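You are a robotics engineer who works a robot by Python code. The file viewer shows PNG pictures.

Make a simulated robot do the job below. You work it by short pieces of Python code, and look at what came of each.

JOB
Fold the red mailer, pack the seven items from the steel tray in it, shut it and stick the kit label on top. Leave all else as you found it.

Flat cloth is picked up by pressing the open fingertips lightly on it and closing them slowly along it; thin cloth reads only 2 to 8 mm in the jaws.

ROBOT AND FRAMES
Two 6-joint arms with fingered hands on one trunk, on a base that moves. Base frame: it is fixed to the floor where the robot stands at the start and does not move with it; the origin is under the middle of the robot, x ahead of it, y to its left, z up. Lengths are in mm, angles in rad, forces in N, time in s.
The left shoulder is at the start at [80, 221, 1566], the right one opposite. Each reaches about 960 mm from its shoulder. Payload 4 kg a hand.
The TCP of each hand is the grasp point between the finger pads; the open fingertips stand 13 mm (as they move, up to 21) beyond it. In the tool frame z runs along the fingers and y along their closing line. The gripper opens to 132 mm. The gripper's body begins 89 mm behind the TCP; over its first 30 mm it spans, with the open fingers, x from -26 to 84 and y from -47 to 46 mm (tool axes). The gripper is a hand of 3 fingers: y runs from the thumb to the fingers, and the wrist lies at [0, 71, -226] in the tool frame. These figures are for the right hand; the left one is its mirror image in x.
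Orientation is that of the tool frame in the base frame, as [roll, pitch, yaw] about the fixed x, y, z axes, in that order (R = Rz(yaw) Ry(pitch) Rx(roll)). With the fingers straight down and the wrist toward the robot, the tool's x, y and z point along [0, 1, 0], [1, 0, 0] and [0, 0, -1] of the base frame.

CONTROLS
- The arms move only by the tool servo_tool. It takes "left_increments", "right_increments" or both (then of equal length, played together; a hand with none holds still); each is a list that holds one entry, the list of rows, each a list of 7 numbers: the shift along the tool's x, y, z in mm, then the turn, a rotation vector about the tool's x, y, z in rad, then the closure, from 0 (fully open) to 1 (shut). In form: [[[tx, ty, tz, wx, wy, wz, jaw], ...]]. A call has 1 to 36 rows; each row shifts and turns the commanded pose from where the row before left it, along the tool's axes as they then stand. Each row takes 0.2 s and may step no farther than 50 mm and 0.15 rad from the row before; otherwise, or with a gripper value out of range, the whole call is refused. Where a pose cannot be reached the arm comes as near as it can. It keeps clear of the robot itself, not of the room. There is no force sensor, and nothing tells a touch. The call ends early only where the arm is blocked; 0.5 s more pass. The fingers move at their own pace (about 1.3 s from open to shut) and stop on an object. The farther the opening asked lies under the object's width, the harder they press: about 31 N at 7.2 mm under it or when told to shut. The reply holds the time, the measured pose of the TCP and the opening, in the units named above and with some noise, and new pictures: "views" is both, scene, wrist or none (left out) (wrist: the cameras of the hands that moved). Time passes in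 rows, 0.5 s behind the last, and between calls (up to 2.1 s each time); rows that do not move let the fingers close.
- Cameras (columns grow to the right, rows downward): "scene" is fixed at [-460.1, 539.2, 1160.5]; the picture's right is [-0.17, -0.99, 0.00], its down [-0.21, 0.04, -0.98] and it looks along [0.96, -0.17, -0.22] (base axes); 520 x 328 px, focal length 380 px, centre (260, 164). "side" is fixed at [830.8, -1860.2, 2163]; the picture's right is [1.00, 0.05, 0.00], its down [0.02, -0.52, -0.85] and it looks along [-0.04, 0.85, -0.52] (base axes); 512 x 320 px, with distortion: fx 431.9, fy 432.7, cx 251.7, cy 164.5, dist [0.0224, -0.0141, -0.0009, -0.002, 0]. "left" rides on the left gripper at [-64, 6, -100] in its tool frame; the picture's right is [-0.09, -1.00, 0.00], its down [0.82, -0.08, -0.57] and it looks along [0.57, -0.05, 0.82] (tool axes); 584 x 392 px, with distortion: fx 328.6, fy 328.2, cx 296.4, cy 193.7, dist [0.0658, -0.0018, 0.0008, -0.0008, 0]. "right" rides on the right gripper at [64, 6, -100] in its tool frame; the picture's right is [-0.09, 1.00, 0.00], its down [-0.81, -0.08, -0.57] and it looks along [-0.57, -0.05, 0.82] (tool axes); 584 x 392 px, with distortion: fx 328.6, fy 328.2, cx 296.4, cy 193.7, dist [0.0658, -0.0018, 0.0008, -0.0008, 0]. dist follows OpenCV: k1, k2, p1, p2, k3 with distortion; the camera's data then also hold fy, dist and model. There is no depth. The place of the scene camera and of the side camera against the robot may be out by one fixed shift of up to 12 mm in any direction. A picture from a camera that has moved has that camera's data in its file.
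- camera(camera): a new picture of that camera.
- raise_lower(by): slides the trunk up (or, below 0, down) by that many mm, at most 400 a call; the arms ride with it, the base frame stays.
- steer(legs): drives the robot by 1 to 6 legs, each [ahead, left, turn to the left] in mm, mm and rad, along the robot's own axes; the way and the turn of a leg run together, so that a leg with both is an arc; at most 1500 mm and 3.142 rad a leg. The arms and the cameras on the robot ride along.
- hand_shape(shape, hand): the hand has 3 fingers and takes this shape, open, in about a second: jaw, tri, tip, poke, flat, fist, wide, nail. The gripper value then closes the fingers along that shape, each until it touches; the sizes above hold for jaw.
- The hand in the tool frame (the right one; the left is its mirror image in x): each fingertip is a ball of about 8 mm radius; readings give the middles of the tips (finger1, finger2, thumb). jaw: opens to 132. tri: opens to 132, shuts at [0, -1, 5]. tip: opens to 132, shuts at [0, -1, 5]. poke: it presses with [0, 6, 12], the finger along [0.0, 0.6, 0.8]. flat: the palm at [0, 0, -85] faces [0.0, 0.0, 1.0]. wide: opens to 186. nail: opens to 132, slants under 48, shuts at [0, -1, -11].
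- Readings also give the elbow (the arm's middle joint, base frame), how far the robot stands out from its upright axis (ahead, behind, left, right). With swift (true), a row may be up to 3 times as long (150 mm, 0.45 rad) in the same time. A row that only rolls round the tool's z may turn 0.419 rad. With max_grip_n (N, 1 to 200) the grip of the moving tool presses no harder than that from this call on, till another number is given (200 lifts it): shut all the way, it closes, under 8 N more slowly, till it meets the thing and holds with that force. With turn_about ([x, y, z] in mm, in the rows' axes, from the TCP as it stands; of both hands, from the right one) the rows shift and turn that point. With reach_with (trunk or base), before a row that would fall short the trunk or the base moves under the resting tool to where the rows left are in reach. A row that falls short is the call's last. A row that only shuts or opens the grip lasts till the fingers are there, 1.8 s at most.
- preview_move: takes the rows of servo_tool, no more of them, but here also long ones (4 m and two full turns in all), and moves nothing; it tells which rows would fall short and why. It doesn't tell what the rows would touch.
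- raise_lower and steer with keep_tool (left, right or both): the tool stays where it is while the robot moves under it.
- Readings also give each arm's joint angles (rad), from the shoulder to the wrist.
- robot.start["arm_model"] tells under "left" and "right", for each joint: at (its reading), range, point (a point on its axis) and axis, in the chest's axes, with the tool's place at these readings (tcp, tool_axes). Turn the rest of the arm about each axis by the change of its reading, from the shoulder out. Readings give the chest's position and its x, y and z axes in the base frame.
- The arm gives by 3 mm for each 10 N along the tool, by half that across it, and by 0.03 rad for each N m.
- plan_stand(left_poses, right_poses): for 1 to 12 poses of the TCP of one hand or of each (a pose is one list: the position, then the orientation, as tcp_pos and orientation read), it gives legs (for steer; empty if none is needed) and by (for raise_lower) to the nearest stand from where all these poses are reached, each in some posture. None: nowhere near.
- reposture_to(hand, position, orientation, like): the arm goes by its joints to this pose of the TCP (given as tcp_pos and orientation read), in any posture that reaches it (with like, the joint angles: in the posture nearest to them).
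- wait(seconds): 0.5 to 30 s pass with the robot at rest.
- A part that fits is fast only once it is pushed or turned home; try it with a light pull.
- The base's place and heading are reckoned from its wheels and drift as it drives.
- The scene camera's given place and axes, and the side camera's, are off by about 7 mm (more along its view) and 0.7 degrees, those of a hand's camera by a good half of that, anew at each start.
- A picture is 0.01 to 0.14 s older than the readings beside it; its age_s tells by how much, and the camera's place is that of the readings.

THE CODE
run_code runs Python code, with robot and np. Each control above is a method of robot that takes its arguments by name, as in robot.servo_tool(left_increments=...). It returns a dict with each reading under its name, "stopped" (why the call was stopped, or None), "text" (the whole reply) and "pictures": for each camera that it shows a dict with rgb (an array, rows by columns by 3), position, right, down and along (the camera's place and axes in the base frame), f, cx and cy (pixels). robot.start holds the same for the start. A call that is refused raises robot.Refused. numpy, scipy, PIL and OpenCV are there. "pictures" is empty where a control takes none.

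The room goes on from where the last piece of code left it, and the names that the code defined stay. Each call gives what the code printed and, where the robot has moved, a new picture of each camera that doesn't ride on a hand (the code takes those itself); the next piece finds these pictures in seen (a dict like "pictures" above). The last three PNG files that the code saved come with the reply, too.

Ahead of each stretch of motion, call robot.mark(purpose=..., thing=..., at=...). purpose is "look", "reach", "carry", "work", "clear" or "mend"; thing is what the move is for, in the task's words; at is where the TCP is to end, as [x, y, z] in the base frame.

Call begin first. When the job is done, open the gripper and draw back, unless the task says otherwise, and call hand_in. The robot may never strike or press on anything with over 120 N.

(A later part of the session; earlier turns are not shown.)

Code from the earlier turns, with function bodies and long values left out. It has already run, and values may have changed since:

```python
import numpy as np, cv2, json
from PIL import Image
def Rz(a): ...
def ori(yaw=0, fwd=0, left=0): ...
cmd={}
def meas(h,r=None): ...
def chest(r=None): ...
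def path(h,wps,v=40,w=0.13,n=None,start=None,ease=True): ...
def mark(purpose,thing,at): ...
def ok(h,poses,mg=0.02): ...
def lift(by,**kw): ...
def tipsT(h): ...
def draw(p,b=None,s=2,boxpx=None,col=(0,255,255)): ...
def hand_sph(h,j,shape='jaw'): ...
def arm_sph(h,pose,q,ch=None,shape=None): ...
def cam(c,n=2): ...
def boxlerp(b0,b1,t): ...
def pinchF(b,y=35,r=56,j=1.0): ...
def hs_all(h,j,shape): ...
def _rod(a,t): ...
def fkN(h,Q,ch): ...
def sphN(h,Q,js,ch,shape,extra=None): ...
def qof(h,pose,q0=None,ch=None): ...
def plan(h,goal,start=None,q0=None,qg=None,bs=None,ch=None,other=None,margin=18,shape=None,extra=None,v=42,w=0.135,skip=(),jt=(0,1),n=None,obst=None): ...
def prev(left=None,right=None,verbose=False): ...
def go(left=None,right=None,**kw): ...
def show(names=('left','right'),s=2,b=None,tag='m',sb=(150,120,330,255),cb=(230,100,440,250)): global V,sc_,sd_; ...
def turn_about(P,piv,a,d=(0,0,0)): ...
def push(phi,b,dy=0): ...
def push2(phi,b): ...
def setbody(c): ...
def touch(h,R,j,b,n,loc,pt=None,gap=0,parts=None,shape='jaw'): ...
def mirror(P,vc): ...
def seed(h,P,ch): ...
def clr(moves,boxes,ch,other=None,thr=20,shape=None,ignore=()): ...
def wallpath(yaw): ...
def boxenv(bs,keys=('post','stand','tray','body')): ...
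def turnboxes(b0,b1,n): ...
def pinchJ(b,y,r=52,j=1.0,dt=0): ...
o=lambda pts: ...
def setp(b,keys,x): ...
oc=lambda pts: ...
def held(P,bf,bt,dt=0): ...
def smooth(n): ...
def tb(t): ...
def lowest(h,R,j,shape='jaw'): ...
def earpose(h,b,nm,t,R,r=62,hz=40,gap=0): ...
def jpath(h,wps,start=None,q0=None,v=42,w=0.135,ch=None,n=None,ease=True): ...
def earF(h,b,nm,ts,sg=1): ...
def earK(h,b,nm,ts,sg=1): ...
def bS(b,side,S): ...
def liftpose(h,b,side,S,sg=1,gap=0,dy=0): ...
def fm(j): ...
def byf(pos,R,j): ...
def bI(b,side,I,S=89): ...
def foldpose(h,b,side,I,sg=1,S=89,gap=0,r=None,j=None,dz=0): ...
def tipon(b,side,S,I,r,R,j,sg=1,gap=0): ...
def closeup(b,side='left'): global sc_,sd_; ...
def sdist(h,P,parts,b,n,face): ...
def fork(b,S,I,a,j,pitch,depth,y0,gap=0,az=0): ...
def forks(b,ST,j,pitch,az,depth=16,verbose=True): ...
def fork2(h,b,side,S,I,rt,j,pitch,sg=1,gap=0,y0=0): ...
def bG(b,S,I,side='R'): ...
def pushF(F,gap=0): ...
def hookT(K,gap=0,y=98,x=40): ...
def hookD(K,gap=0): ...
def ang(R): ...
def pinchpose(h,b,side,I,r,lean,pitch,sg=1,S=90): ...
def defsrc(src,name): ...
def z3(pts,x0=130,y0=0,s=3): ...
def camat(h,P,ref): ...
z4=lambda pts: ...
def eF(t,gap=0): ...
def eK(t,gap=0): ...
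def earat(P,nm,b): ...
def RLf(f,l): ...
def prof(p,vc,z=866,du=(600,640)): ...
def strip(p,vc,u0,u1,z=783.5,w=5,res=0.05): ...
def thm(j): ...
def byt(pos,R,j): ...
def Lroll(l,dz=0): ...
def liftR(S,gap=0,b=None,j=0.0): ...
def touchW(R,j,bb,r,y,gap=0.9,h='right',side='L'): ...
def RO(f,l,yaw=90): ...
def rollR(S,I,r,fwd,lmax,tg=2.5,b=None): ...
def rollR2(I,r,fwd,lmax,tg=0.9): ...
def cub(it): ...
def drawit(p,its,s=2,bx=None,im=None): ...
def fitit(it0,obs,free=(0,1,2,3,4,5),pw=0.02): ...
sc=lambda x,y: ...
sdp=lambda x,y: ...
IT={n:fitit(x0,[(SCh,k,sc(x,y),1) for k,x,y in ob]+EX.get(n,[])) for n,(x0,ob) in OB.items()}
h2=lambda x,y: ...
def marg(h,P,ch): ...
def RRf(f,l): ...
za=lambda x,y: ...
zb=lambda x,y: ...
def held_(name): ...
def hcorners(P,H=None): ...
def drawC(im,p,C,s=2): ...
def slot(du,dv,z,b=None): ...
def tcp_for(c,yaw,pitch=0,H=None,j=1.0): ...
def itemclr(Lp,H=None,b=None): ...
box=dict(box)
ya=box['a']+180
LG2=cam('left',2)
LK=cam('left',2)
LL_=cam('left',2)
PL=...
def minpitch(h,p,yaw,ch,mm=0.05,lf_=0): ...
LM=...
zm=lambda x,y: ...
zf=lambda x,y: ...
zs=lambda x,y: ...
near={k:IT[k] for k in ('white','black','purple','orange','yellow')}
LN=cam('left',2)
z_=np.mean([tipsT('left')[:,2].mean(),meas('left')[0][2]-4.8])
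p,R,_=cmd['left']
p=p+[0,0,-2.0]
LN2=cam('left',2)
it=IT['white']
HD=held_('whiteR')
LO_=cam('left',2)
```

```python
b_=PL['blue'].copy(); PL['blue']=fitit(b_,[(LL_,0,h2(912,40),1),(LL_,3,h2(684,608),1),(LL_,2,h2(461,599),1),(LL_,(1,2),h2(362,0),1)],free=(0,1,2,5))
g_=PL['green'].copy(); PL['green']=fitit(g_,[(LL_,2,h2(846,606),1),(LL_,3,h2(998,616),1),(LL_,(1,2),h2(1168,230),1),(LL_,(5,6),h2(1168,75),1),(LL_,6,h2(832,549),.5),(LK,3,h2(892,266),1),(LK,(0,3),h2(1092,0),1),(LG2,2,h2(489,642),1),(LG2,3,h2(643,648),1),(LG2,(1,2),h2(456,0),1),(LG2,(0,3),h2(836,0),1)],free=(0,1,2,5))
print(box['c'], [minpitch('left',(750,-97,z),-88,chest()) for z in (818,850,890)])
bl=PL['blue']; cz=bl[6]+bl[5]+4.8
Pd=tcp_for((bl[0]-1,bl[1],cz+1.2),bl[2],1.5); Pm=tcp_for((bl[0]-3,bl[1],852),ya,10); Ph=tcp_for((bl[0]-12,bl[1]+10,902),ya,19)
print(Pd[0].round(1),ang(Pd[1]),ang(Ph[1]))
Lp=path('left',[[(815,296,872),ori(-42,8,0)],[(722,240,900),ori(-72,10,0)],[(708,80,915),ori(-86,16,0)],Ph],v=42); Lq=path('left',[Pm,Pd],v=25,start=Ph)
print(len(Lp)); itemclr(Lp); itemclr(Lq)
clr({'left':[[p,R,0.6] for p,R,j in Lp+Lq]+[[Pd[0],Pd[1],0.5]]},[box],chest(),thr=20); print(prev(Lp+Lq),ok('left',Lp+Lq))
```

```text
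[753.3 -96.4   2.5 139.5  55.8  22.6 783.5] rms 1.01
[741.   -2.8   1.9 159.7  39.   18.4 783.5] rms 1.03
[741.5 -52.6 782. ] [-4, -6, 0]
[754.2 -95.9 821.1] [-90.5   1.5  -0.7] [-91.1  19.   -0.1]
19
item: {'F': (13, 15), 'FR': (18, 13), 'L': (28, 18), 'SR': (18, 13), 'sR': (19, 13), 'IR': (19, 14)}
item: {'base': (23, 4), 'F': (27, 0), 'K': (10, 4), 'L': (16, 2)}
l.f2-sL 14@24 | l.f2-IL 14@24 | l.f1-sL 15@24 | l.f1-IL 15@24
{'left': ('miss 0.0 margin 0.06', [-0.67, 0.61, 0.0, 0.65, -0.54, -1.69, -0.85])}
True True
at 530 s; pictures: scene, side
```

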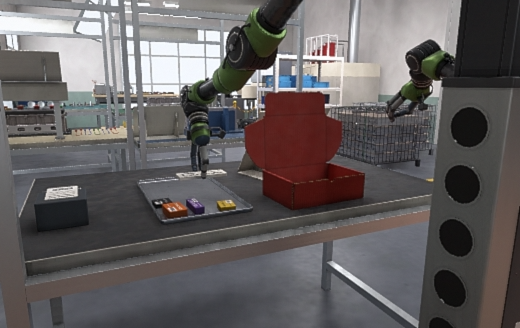

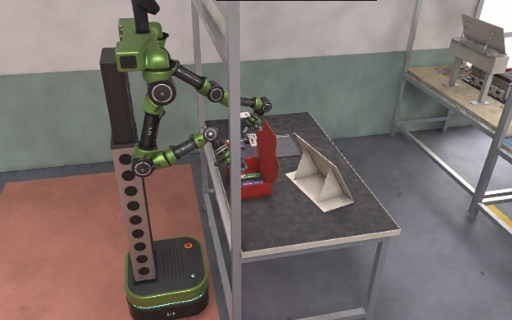

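```python
Pd=tcp_for((bl[0]-3,bl[1],cz+0.8),bl[2],0.5); Pm=tcp_for((bl[0]-5,bl[1],852),ya,5); Ph=tcp_for((bl[0]-14,bl[1]+8,900),ya,11)
Lp=path('left',[[(815,296,874),ori(-42,8,0)],[(722,240,903),ori(-72,10,0)],[(710,80,917),ori(-88,12,0)],Ph],v=42); Lq=path('left',[Pm,Pd],v=25,start=Ph)
itemclr(Lp); itemclr(Lq); g=prev(Lp+Lq) and ok('left',Lp+Lq); print(g)
if g:
    go(Lp); LP_=cam('left',2); Image.fromarray(drawC(drawit(LP_,PL,2,im=draw(LP_)),LP_,hcorners(meas('left')))).save('a2.png')
```

```text
item: {'F': (21, 16), 'FR': (24, 13), 'L': (28, 18), 'SR': (25, 13), 'sR': (25, 13), 'IR': (25, 13)}
item: {'base': (24, 4), 'F': (25, 0), 'K': (12, 4), 'L': (18, 1)}
True
{"left joints allow a turn about the tool's z of": [1.92, 0.0]}
left [742.9 -88.3 910.2] err [ 3.2 -0.3  1.1] rot [-0.2  0.   0.1] gap 49.6 q [-0.72  0.37  0.    1.32 -0.68 -1.96 -0.98]
right [ 661.6 -302.5 1043.6] err [ 1.1 -1.   0.7] rot [0.1 0.  0.1] gap 0.0 q [ 0.   -0.42  0.    2.44 -0.57 -1.48 -1.24]
t 535.4 chest [ 230.7  -41.6 1468. ] stopped None
at 535 s; pictures: scene, side, a2.png
```

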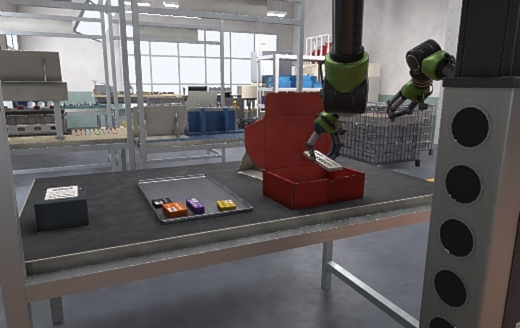

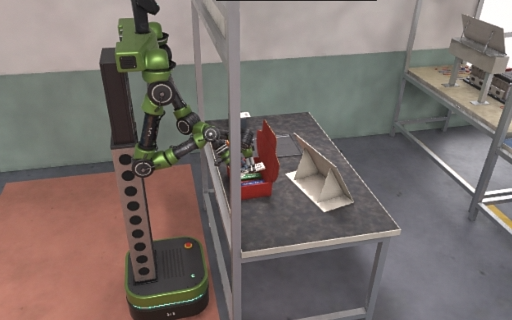

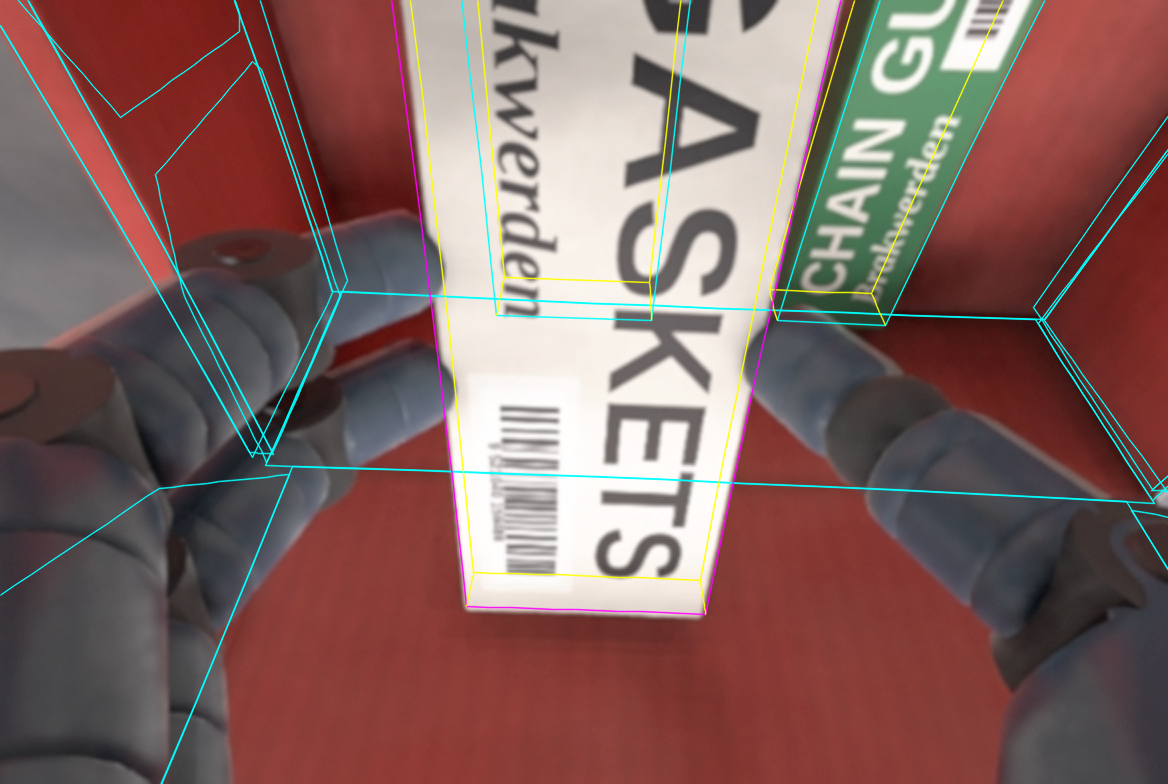

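```python
Pd[0]=Pd[0]+[-2,0,-1.2]
go(path('left',[Pm,Pd],v=25))
mark('clear','white item (gaskets)',Pd[0]+[0,0,90])
go([[Pd[0],Pd[1],0.5]]*2)
LQ_=cam('left',2); Image.fromarray(drawC(drawit(LQ_,PL,2,im=draw(LQ_)),LQ_,hcorners(meas('left')))).save('a2.png')
def gpose(name,pitch,z,j,du=0):
    it=IT[name]; return [np.array([it[0],it[1],z])+Rz(it[2])@[du,0,0],Rz(it[2])@ori(-90,pitch,0),j]
def itemgap(P,names):
    sp=hand_sph('left',P) if False else None
    O,_,_=arm_sph('left',P,seed('left',P,chest()),chest(),'jaw'); out={}
    for n in names:
        it=IT[n]; c=np.array([it[0],it[1],it[6]+it[5]/2]); 
        for pn,sp in O.items():
            d=np.abs((sp[:,:3]-c)@Rz(it[2]))-np.array(it[3:6])/2; d=(np.linalg.norm(np.maximum(d,0),axis=1)+np.minimum(d.max(1),0)-sp[:,3]).min()
            if d<15: out[(n,pn)]=round(float(d),1)
    print(out)
Pg=gpose('orange',8,806.5,0.52); itemgap(Pg,['orange','purple','black'])
Ph=[Pg[0]+[-3,0,45],Pg[1],0.52]
Lp=path('left',[[cmd['left'][0]+[-3,2,45],ori(-89,6,0),0.5],[(735,-80,908),ori(-89,13,0),0.5],[(718,90,915),ori(-88,12,0),0.5],[(722,330,885),Pg[1],0.52],Ph],v=45)
g=prev(Lp) and ok('left',Lp); print(len(Lp),g); clr({'left':Lp[1:]},[box],chest(),thr=25)
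```

```text
{"left joints allow a turn about the tool's z of": [1.92, -0.524]}
left [753.2 -97.  821.3] err [ 2.8 -1.1  1.9] rot [-0.1 -0.1  0.1] gap 49.6 q [-0.67  0.59  0.    0.7  -0.54 -1.72 -0.87]
right [ 661.7 -302.7 1043.5] err [ 1.1 -1.2  0.6] rot [0.1 0.  0.1] gap 0.0 q [ 0.   -0.42  0.    2.45 -0.57 -1.48 -1.24]
t 537.0 chest [ 231.1  -41.8 1468. ] stopped None
{"left joints allow a turn about the tool's z of": [1.92, -0.524]}
left [753.2 -97.  821.5] err [ 2.8 -1.1  2.1] rot [-0.3 -0.1  0.1] gap 65.2 q [-0.67  0.59  0.    0.7  -0.54 -1.72 -0.87]
right [ 661.7 -302.7 1043.6] err [ 1.1 -1.2  0.7] rot [0.1 0.  0.1] gap 0.0 q [ 0.   -0.42  0.    2.45 -0.57 -1.48 -1.24]
t 538.3 chest [ 231.   -41.8 1468. ] stopped None
{('orange', 'f1tip'): 6.5, ('orange', 'f2tip'): 6.5, ('orange', 'thtip'): 6.5, ('purple', 'f1tip'): -2.2, ('purple', 'f1'): 1.5, ('purple', 'f2tip'): 0.3, ('purple', 'f2'): 4.8}
16 True
l.f1tip-tray 12@14 | l.f2tip-tray 15@14 | l.thtip-tray 16@14
{'left': ('miss 0.0 margin 0.03', [0.37, 0.13, 0.0, 1.47, -0.65, -1.3, -1.74])}
at 538 s; pictures: scene, side, a2.png
```

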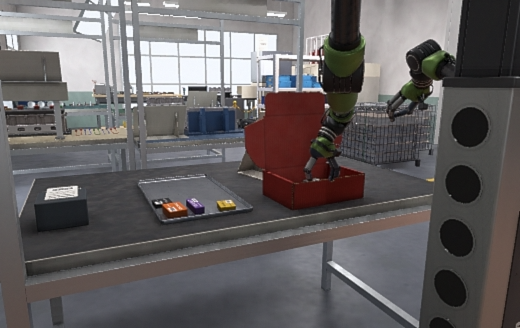

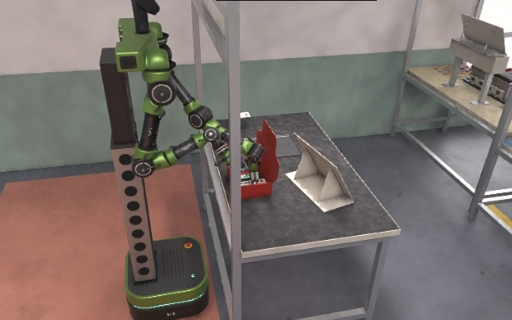

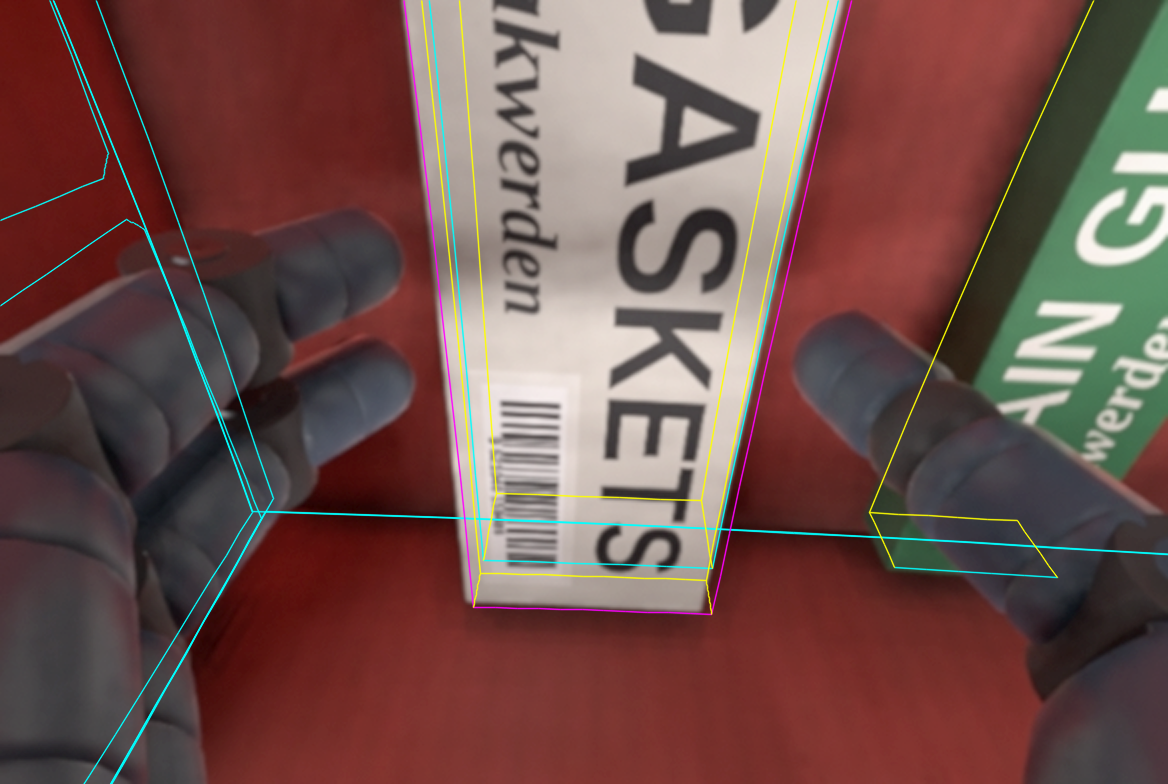

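```python
PL['white']=np.array([751.,-97.,2.5,147.2,54.7,9.6,806.1])
Pg=gpose('orange',6,808.0,0.53); Pg[0]=Pg[0]+[0,1.5,0]; itemgap(Pg,['orange','purple','black'])
Ph=[Pg[0]+[-3,0,45],Pg[1],0.53]
Lp=path('left',[[cmd['left'][0]+[-3,2,45],ori(-89,6,0),0.5],[(735,-80,908),ori(-89,13,0),0.5],[(718,90,915),ori(-88,12,0),0.5],[(722,330,885),Pg[1],0.53],Ph],v=45)
g=prev(Lp) and ok('left',Lp); print(len(Lp),g)
near={k:IT[k] for k in ('black','purple','orange','yellow')}
if g:
    mark('reach','orange item (tensioner)',Pg[0]); go(Lp)
    LR=cam('left',3); Image.fromarray(drawit(LR,near,2)).save('a1.png')
```

```text
{('orange', 'f1tip'): 4.4, ('orange', 'f2tip'): 4.4, ('orange', 'thtip'): 7.4, ('purple', 'f1tip'): 0.6, ('purple', 'f1'): 3.4, ('purple', 'f2tip'): 2.7, ('purple', 'f2'): 6.0}
16 True
{"left joints allow a turn about the tool's z of": [1.047, -1.222]}
left [734.3 410.9 854.3] err [1.7 0.  1.3] rot [-0.1 -0.1  0. ] gap 63.0 q [ 0.36  0.15  0.    1.47 -0.65 -1.34 -1.76]
right [ 662.4 -301.7 1043.8] err [ 1.8 -0.2  0.9] rot [ 0.  -0.2 -0. ] gap 0.0 q [ 0.   -0.42  0.    2.44 -0.57 -1.48 -1.24]
t 542.8 chest [ 231.4  -39.3 1468.8] stopped None
at 543 s; pictures: scene, side, a1.png
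```

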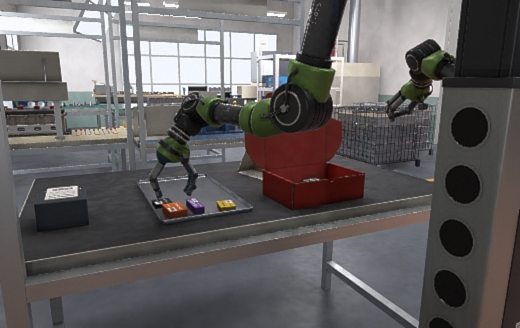

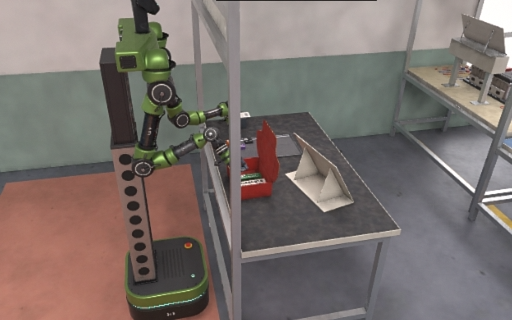

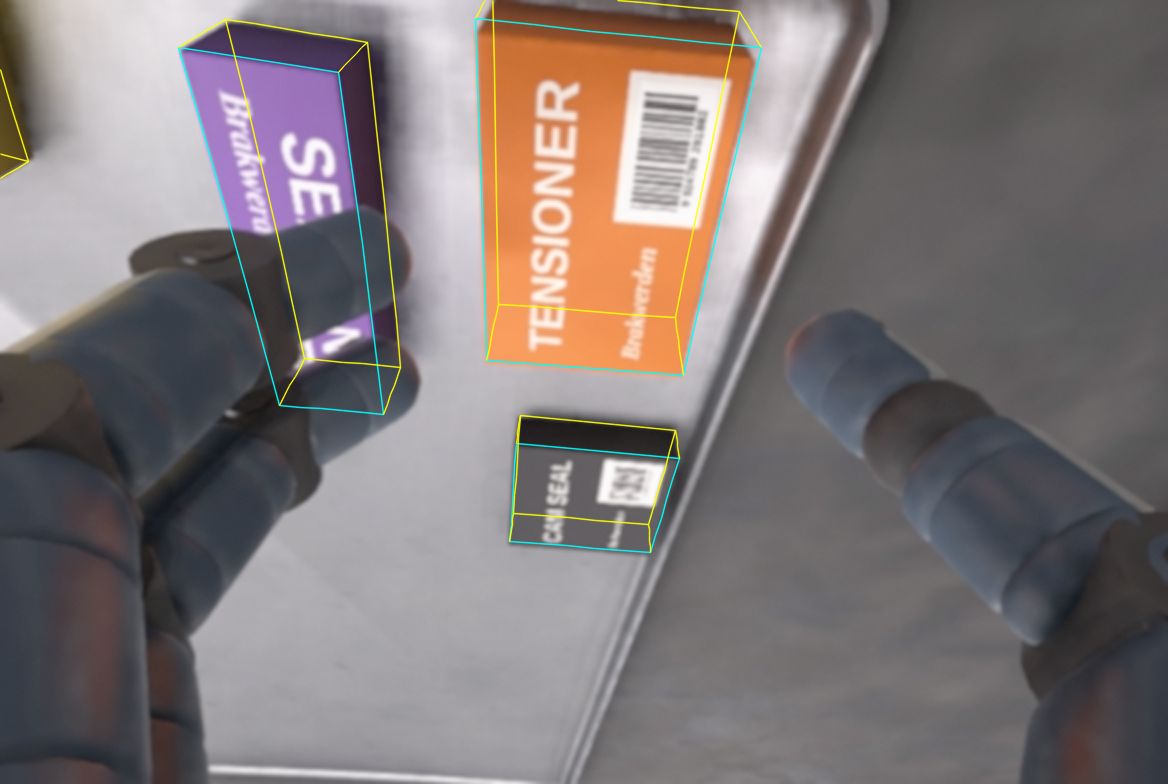

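```python
IT['orange'][0]+=1; IT['orange'][3]=74.5; IT['orange'][4]=49.7
Pg2=[Pg[0]+[-0.5,0,-1.0],Pg[1],0.53]
go(path('left',[Pg2],v=22)+[Pg2]+[[Pg2[0],Pg2[1],1.0]]*4,max_grip_n=20); print(tipsT('left').round(1))
LS=cam('left',2); Image.fromarray(drawit(LS,near,2)).save('a1.png')
HD=held_('orange'); print(HD['c'].round(1))
```

```text
{"left joints allow a turn about the tool's z of": [1.047, -5.061]}
left [735.5 411.  808.6] err [0.4 0.1 1.6] rot [-0.2 -0.1  0. ] gap 45.7 q [ 0.36  0.17  0.    1.3  -0.68 -1.22 -1.67]
right [ 662.4 -301.6 1043.8] err [ 1.8 -0.1  0.9] rot [-0.1 -0.2 -0. ] gap 0.0 q [ 0.   -0.42  0.    2.44 -0.57 -1.48 -1.24]
t 545.8 chest [ 231.7  -39.  1468.8] stopped None
[[726.3 379.1 802. ]
 [749.8 380.2 805.2]
 [733.8 440.9 806.1]]
[-0.4  1.6 12.4]
at 546 s; pictures: scene, side, a1.png
```

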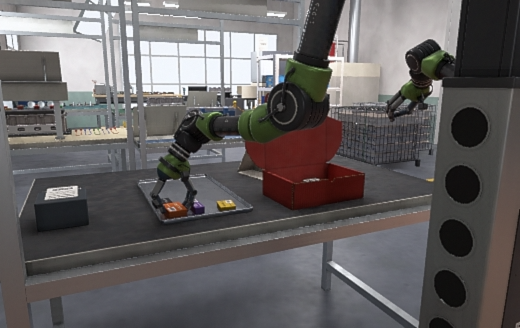

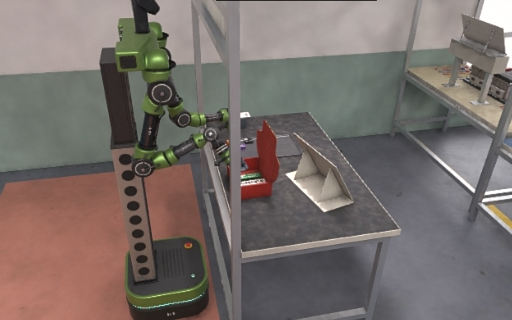

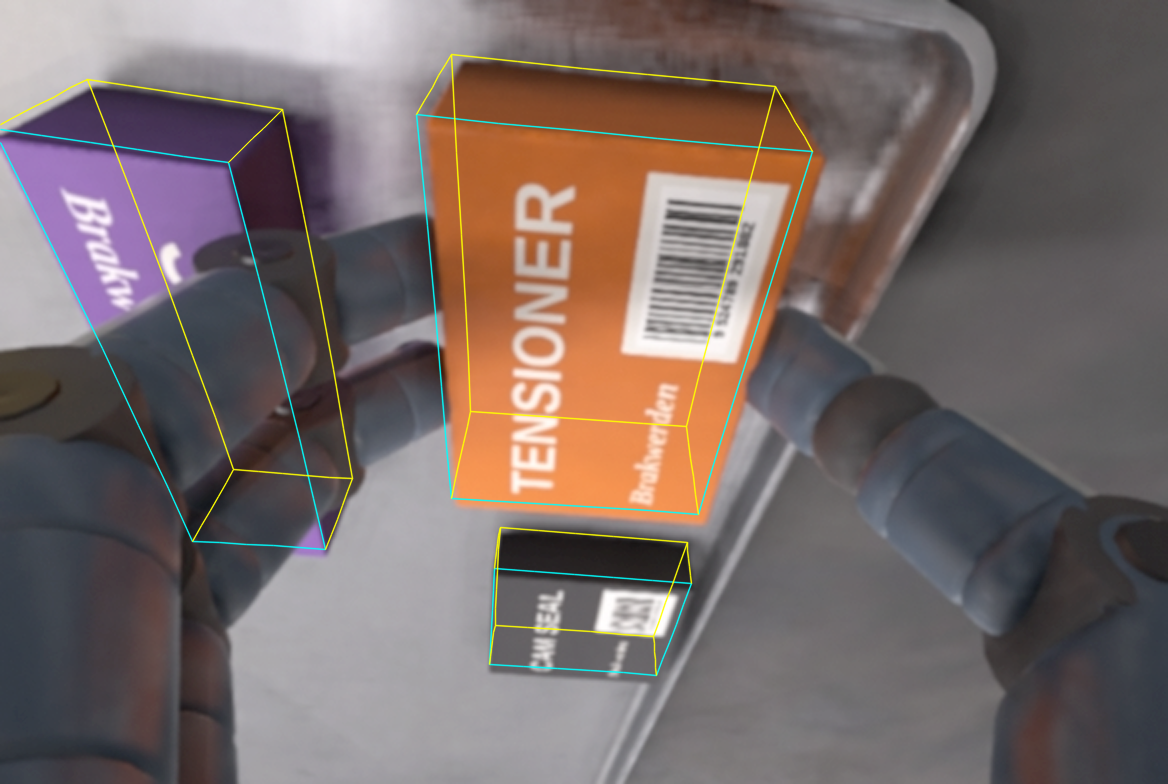

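```python
HD['c']=HD['c']+[1,-1.5,-0.5]
w=PL['white']; cz=w[6]+w[5]+12.6; c=np.array([w[0],w[1],cz])+Rz(w[2])@[33,0,0]
Pd=tcp_for(c+[-2,1,-1.0],w[2],0.5); Ph=tcp_for(c*[1,1,0]+[-18,10,893],ya,4)
print(Pd[0].round(1),ang(Pd[1]),Ph[0].round(1))
Lp=path('left',[[cmd['left'][0]+[-2,-3,40],cmd['left'][1]],[(728,300,895),ori(-87,10,0)],[(728,110,920),ori(-88,12,0)],Ph],v=45); Lq=path('left',[Pd],v=22,start=Ph)
itemclr(Lp); itemclr(Lq); clr({'left':[[p,R,0.65] for p,R,j in Lp[3:]+Lq]+[[Pd[0],Pd[1],0.53]]},[box],chest(),thr=20)
g=prev(Lp+Lq) and ok('left',Lp+Lq); print(g)
if g:
    mark('carry','orange item (tensioner) into the mailer',Pd[0])
    go(Lp); LP_=cam('left',2); Image.fromarray(drawC(drawit(LP_,PL,2,im=draw(LP_)),LP_,hcorners(meas('left')))).save('a2.png')
```

```text
[780.  -94.5 839.1] [-87.4   6.6   0.1] [763.2 -85.5 904.7]
item: {'K': (38, 14), 'FR': (30, 9), 'KR': (37, 10), 'L': (35, 14), 'SR': (28, 9), 'sR': (28, 10), 'IR': (28, 10)}
item: {'base': (32, 4), 'K': (17, 4), 'L': (25, 2)}

{'left': ('miss 0.0 margin 0.05', [-0.66, 0.62, 0.0, 0.69, -0.58, -1.71, -0.79])}
True
{"left joints allow a turn about the tool's z of": [1.92, -0.175]}
left [765.9 -84.  907.8] err [2.7 1.5 3.1] rot [-0.2  0.1  0.3] gap 45.5 q [-0.68  0.44  0.    1.2  -0.66 -1.95 -0.94]
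right [ 662.  -303.  1044.3] err [ 1.4 -1.5  1.4] rot [ 0.1 -0.   0.1] gap 0.0 q [ 0.   -0.42  0.    2.45 -0.57 -1.48 -1.24]
t 550.3 chest [ 231.2  -40.4 1468.7] stopped None
at 550 s; pictures: scene, side, a2.png
```

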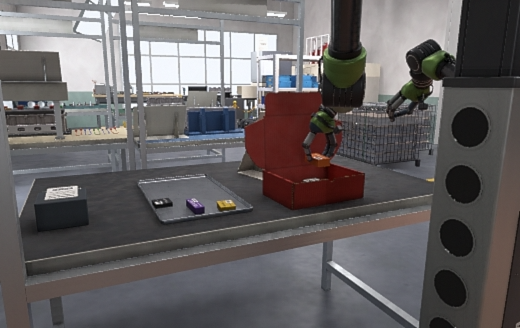

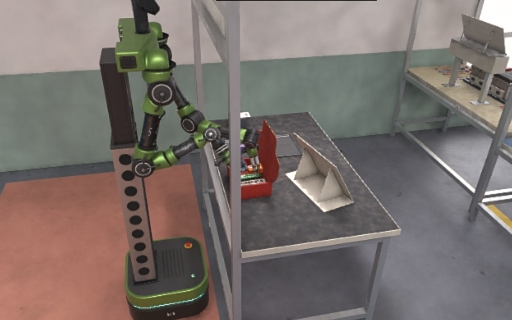

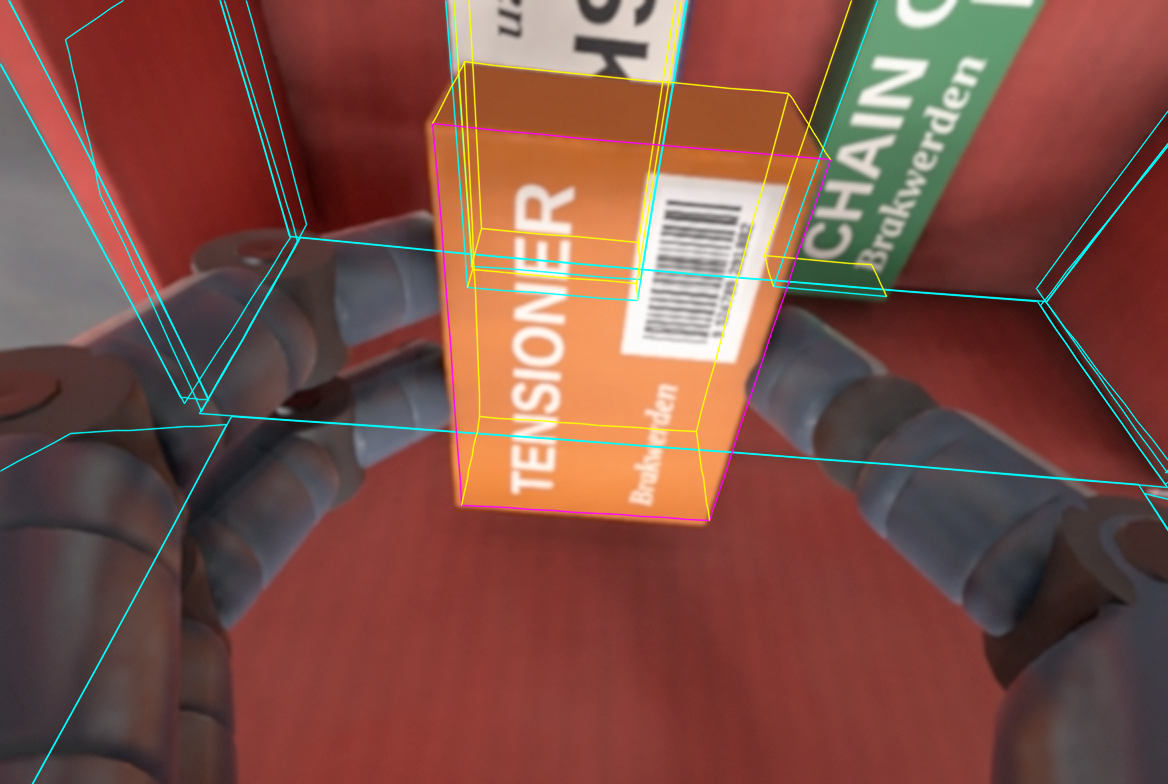

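```python
Pd[0]=Pd[0]+[0,-1,-1.2]
go(path('left',[Pd],v=22))
mark('clear','orange item (tensioner)',Pd[0]+[0,0,70])
go([[Pd[0],Pd[1],0.54]]*2,quiet=True)
LQ_=cam('left',2); Image.fromarray(drawC(drawit(LQ_,PL,2,im=draw(LQ_)),LQ_,hcorners(meas('left')))).save('a2.png')
C_=hcorners(meas('left')); PL['orange']=np.r_[C_.mean(0)[:2],2.5,IT['orange'][3:6],815.7]; print(PL['orange'].round(1))
Pg=gpose('yellow',5,800.5,0.5); itemgap(Pg,['yellow','purple'])
Ph=[Pg[0]+[-3,0,45],Pg[1],0.5]
Lp=path('left',[[cmd['left'][0]+[-3,1,35],ori(-88,8,0),0.54],[(752,-65,910),ori(-89,12,0),0.54],[(722,100,915),ori(-92,10,0),0.5],[(716,235,885),Pg[1],0.5],Ph],v=45)
g=prev(Lp) and ok('left',Lp); print(len(Lp),g); clr({'left':Lp[1:]},[box],chest(),thr=25)
near={k:IT[k] for k in ('black','purple','yellow')}
if g:
    mark('reach','yellow item (cam bolts)',Pg[0]); go(Lp)
    LR=cam('left',3); Image.fromarray(drawit(LR,near,2)).save('a1.png')
```

```text
{"left joints allow a turn about the tool's z of": [2.094, -4.014]}
left [782.4 -94.3 840.6] err [2.5 1.1 2.7] rot [-0.1 -0.2  0.2] gap 45.5 q [-0.66  0.6   0.    0.74 -0.59 -1.73 -0.8 ]
right [ 661.9 -303.2 1044.3] err [ 1.3 -1.7  1.4] rot [ 0.1 -0.2 -0. ] gap 0.0 q [ 0.   -0.42  0.    2.45 -0.57 -1.48 -1.24]
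t 551.9 chest [ 231.3  -40.6 1468.7] stopped None
{"left joints allow a turn about the tool's z of": [2.094, -4.014]}
[784.6 -94.4   2.5  74.5  49.7  25.2 815.7]
{('yellow', 'f1tip'): 10.0, ('yellow', 'f2tip'): 10.0, ('yellow', 'thtip'): 10.0, ('purple', 'thtip'): 7.2, ('purple', 'th'): 5.2}
11 True
l.thtip-tray 8@9 | l.f2tip-tray 13@9 | l.f1tip-tray 18@9 | l.th-tray 22@9
{'left': ('miss 0.0 margin 0.06', [0.02, 0.0, 0.0, 1.61, -0.68, -1.43, -1.67])}
{"left joints allow a turn about the tool's z of": [1.047, -1.047]}
left [716.5 262.  845.4] err [-0.1  1.9 -0.1] rot [-0.  -0.1  0.4] gap 65.2 q [ 0.03 -0.    0.    1.62 -0.68 -1.44 -1.66]
right [ 661.7 -301.8 1044.9] err [ 1.2 -0.3  2. ] rot [ 0.2 -0.2  0. ] gap 0.0 q [ 0.   -0.42  0.    2.44 -0.57 -1.48 -1.24]
t 557.0 chest [ 230.3  -39.  1469. ] stopped None
at 557 s; pictures: scene, side, a2.png, a1.png
```

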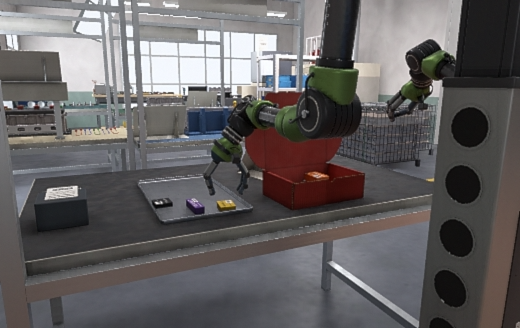

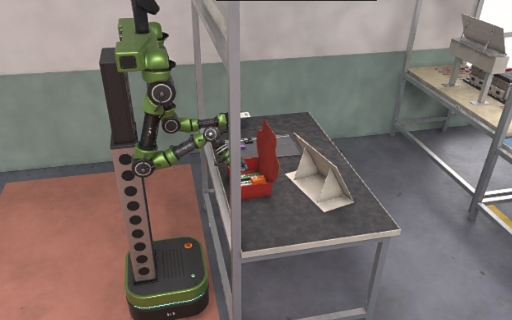

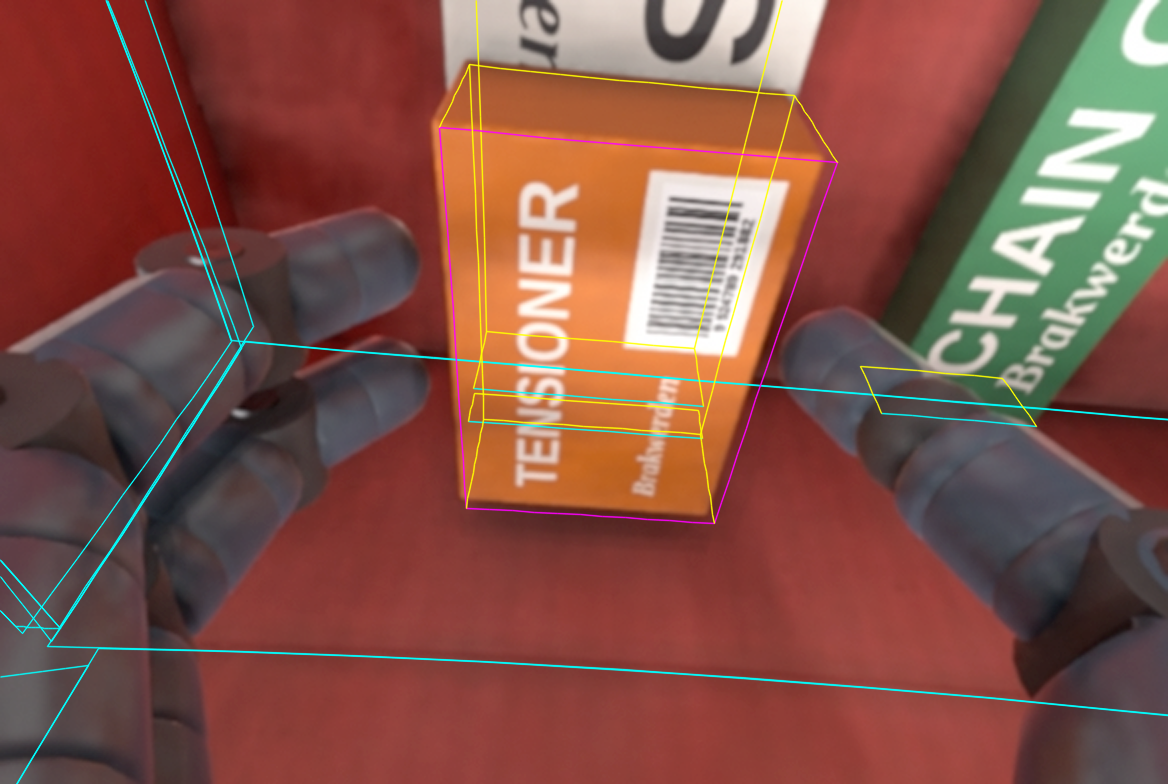

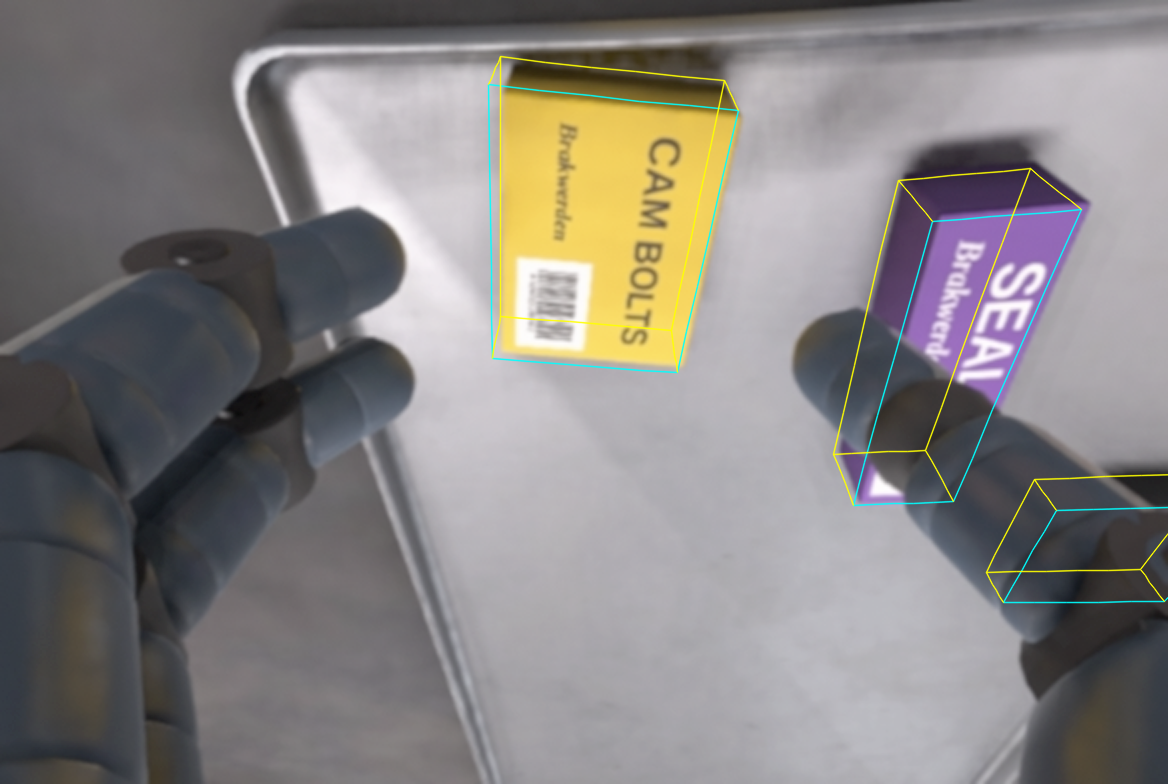

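```python
IT['yellow']=fitit(IT['yellow'],[(LR,1,h2(503,87),1),(LR,0,h2(739,112),1),(LR,3,h2(684,368),1),(LR,2,h2(503,356),1),(LR,5,h2(513,64),1),(LR,4,h2(727,85),1),(LM,3,h2(1022,137),.7),(LM,7,h2(986,117),.7),(LM,(2,3),h2(1097,0),.7)],free=range(7))
Pg=gpose('yellow',5,800.0,0.55); Pg[0]=Pg[0]+[0,-1,0]
go(path('left',[Pg],v=22)+[Pg]+[[Pg[0],Pg[1],1.0]]*4,max_grip_n=20); print(tipsT('left').round(1))
LS=cam('left',2); Image.fromarray(drawit(LS,{'yellow':IT['yellow']},2)).save('a1.png')
HD=held_('yellow'); print(HD['c'].round(1))
```

```text
[719.8 261.6  -7.5  61.7  44.   16.8 785.6] rms 0.58
{"left joints allow a turn about the tool's z of": [1.047, -1.571]}
left [719.6 260.  800.2] err [-0.2 -0.6  0.2] rot [-0.  -0.1  0.3] gap 40.6 q [ 0.03  0.02  0.    1.46 -0.7  -1.33 -1.58]
right [ 661.8 -301.7 1044.8] err [ 1.3 -0.2  1.9] rot [ 0.2 -0.2  0. ] gap 0.0 q [ 0.   -0.42  0.    2.44 -0.57 -1.48 -1.24]
t 560.0 chest [ 230.6  -38.8 1469. ] stopped None
[[704.5 234.6 793.8]
 [728.  229.8 796.6]
 [723.8 288.  797.2]]
[-0.5 -1.6  6.2]
at 560 s; pictures: scene, side, a1.png
```

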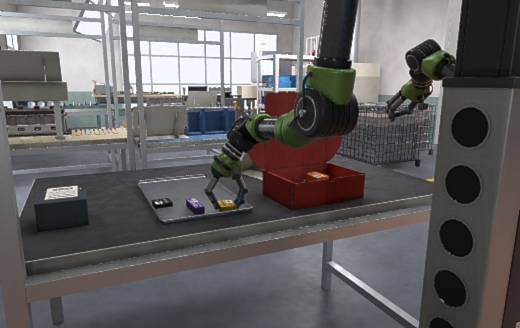

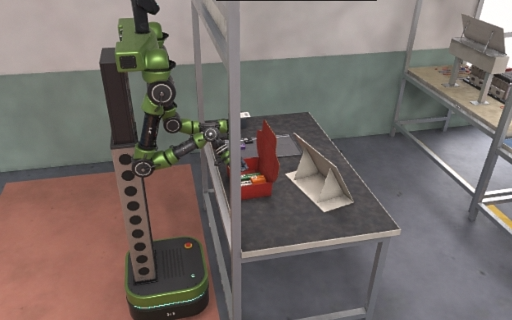

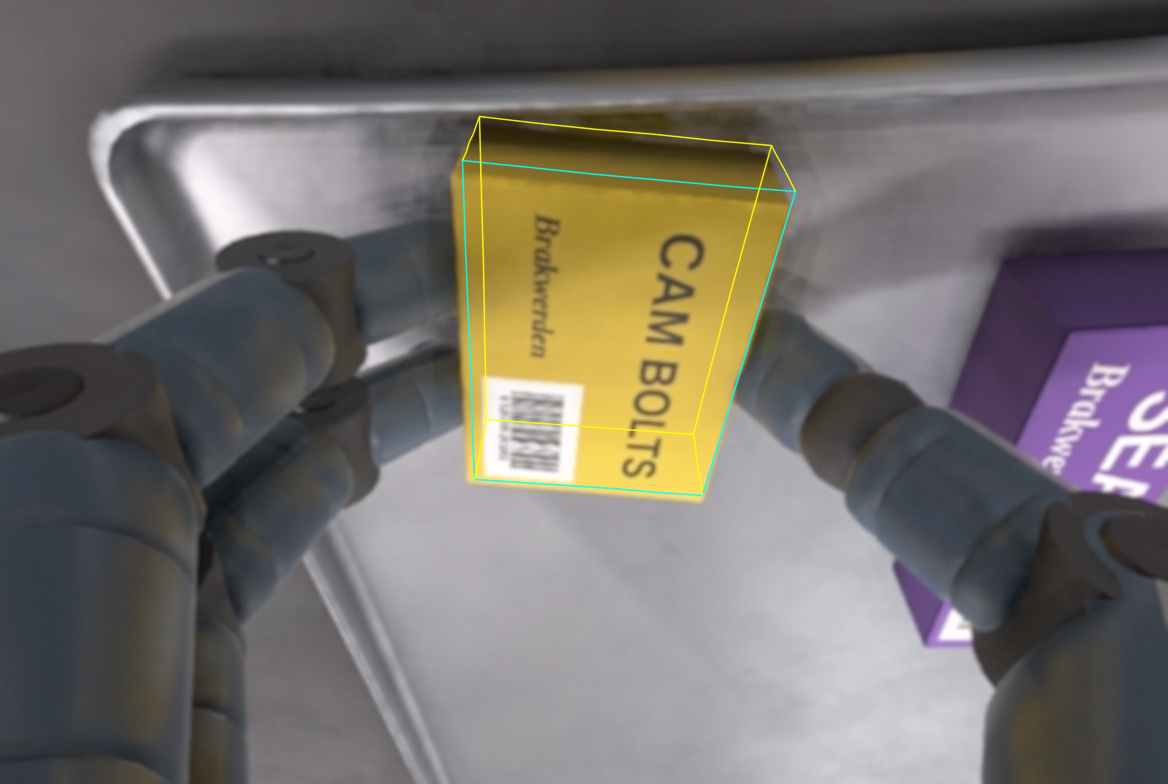

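```python
HD['c']=HD['c']+[1.5,1.0,0]
cz=w[6]+w[5]+8.6; c=np.array([w[0],w[1],cz])+Rz(w[2])@[-40.5,0,0]
print([minpitch('left',(710,-97,z),-88,chest()) for z in (830,860,895)])
Pd=tcp_for(c+[-2,0.5,-1.2],w[2],1.5); Ph=tcp_for(c*[1,1,0]+[0,12,892],ya,16)
print(Pd[0].round(1),ang(Pd[1]),Ph[0].round(1))
Lp=path('left',[[cmd['left'][0]+[0,-3,40],cmd['left'][1]],[(718,200,898),ori(-93,9,0)],[(715,70,912),ori(-88,14,0)],Ph],v=45); Lq=path('left',[Pd],v=22,start=Ph)
itemclr(Lp); itemclr(Lq); clr({'left':[[p,R,0.68] for p,R,j in Lp[3:]+Lq]+[[Pd[0],Pd[1],0.57]]},[box],chest(),thr=20)
g=prev(Lp+Lq) and ok('left',Lp+Lq); print(g)
if g:
    mark('carry','yellow item (cam bolts) into the mailer',Pd[0])
    go(Lp); LP_=cam('left',2); Image.fromarray(drawC(drawit(LP_,PL,2,im=draw(LP_)),LP_,hcorners(meas('left')))).save('a2.png')
```

```text
[-6, 0, 18]
[706.9 -99.  829.1] [-87.2   6.6   0.3] [707.4 -87.5 897.4]
item: {'F': (38, 10), 'FR': (30, 6), 'SR': (29, 5), 'sR': (29, 6), 'IR': (29, 6)}
item: {'base': (32, 4), 'F': (29, 4)}
l.f1-sL 15@13 | l.f1-IL 15@13 | l.f2-sL 17@13 | l.f2-IL 17@13 | l.f1-FL 19@13
{'left': ('miss 0.0 margin 0.06', [-0.76, 0.42, 0.0, 1.0, -0.56, -1.85, -0.77])}
True
{"left joints allow a turn about the tool's z of": [2.094, -0.175]}
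left [710.2 -86.3 898.9] err [2.7 1.2 1.5] rot [-0.1  0.1  0.2] gap 40.6 q [-0.82  0.24  0.    1.44 -0.74 -1.96 -0.77]
right [ 662.2 -301.9 1043.8] err [ 1.6 -0.5  0.9] rot [ 0.1 -0.1  0. ] gap 0.0 q [ 0.   -0.42  0.    2.44 -0.57 -1.48 -1.24]
t 563.5 chest [ 228.8  -40.9 1468.3] stopped None
at 563 s; pictures: scene, side, a2.png
```

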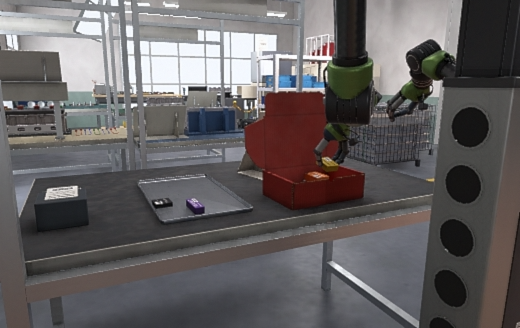

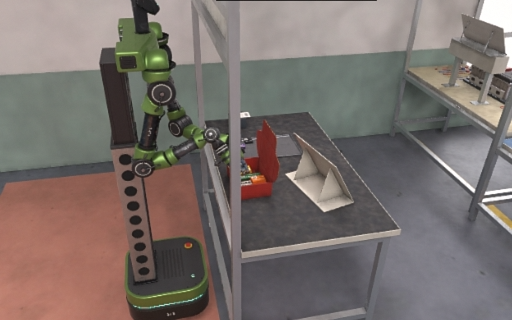

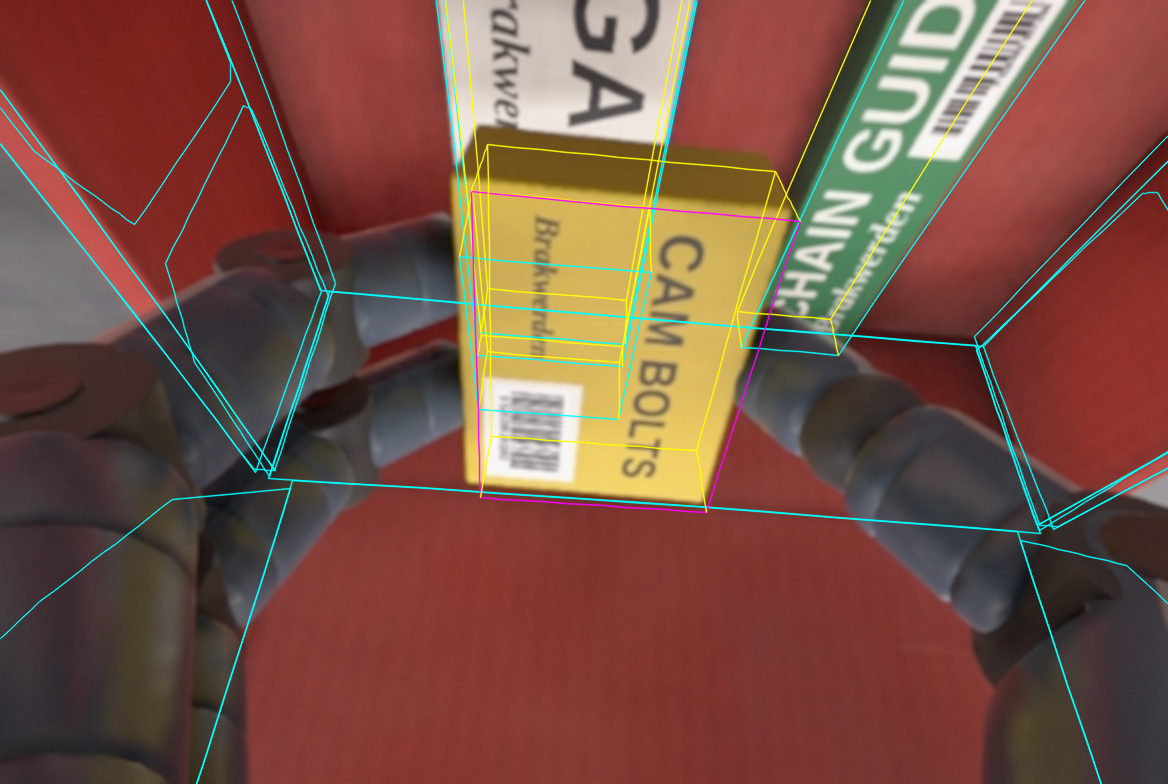

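```python
Pd[0]=Pd[0]+[0,0,-0.6]
go(path('left',[Pd],v=22))
mark('clear','yellow item (cam bolts)',Pd[0]+[0,0,70])
go([[Pd[0],Pd[1],0.57]]*2,quiet=True)
LQ_=cam('left',2); Image.fromarray(drawC(drawit(LQ_,PL,2,im=draw(LQ_)),LQ_,hcorners(meas('left')))).save('a2.png')
C_=hcorners(meas('left')); PL['yellow']=np.r_[C_.mean(0)[:2],2.5,IT['yellow'][3:6],815.7]; print(PL['yellow'].round(1))
Pg=gpose('purple',5,802,0.62); itemgap(Pg,['purple','black'])
Ph=[Pg[0]+[-3,0,45],Pg[1],0.62]
Lp=path('left',[[cmd['left'][0]+[0,1,40],ori(-88,14,0),0.57],[(712,-65,908),ori(-88,22,0),0.57],[(718,100,915),ori(-88,12,0),0.6],[(745,300,885),Pg[1],0.62],Ph],v=45)
g=prev(Lp) and ok('left',Lp); print(len(Lp),g); clr({'left':Lp[1:]},[box],chest(),thr=25)
near={k:IT[k] for k in ('black','purple')}
if g:
    mark('reach','purple item (sealant)',Pg[0]); go(Lp)
    LR=cam('left',3); Image.fromarray(drawit(LR,near,2)).save('a1.png')
```

```text
{"left joints allow a turn about the tool's z of": [2.094, -3.84]}
left [711.4 -98.1 832.4] err [4.5 0.9 3.9] rot [-0.5 -0.2  0.3] gap 40.6 q [-0.75  0.4   0.    1.04 -0.56 -1.87 -0.78]
right [ 661.4 -302.2 1045.1] err [ 0.8 -0.7  2.2] rot [ 0.2 -0.1  0. ] gap 0.0 q [ 0.   -0.42  0.    2.44 -0.57 -1.48 -1.24]
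t 565.0 chest [ 228.3  -40.8 1468.4] stopped None
{"left joints allow a turn about the tool's z of": [2.094, -3.84]}
[710.8 -97.2   2.5  61.7  44.   16.8 815.7]
{('purple', 'f1tip'): 11.2, ('purple', 'f2tip'): 11.2, ('purple', 'thtip'): 11.2}
13 True
l.f1tip-tray 9@11 | l.thtip-tray 9@11 | l.f2tip-tray 11@11 | l.f1-tray 23@11 | l.th-tray 23@11
{'left': ('miss 0.0 margin 0.07', [0.2, 0.18, 0.0, 1.4, -0.68, -1.4, -1.65])}
{"left joints allow a turn about the tool's z of": [1.047, -1.222]}
left [757.1 343.8 848.8] err [ 0.9 -0.1  1.8] rot [-0.3 -0.2  0.2] gap 50.4 q [ 0.21  0.16  0.    1.44 -0.68 -1.41 -1.66]
right [ 661.9 -300.6 1045.6] err [1.4 0.9 2.7] rot [ 0.1 -0.2 -0. ] gap 0.0 q [ 0.   -0.42  0.    2.44 -0.57 -1.48 -1.24]
t 570.2 chest [ 230.9  -39.7 1468.6] stopped None
at 570 s; pictures: scene, side, a2.png, a1.png
```

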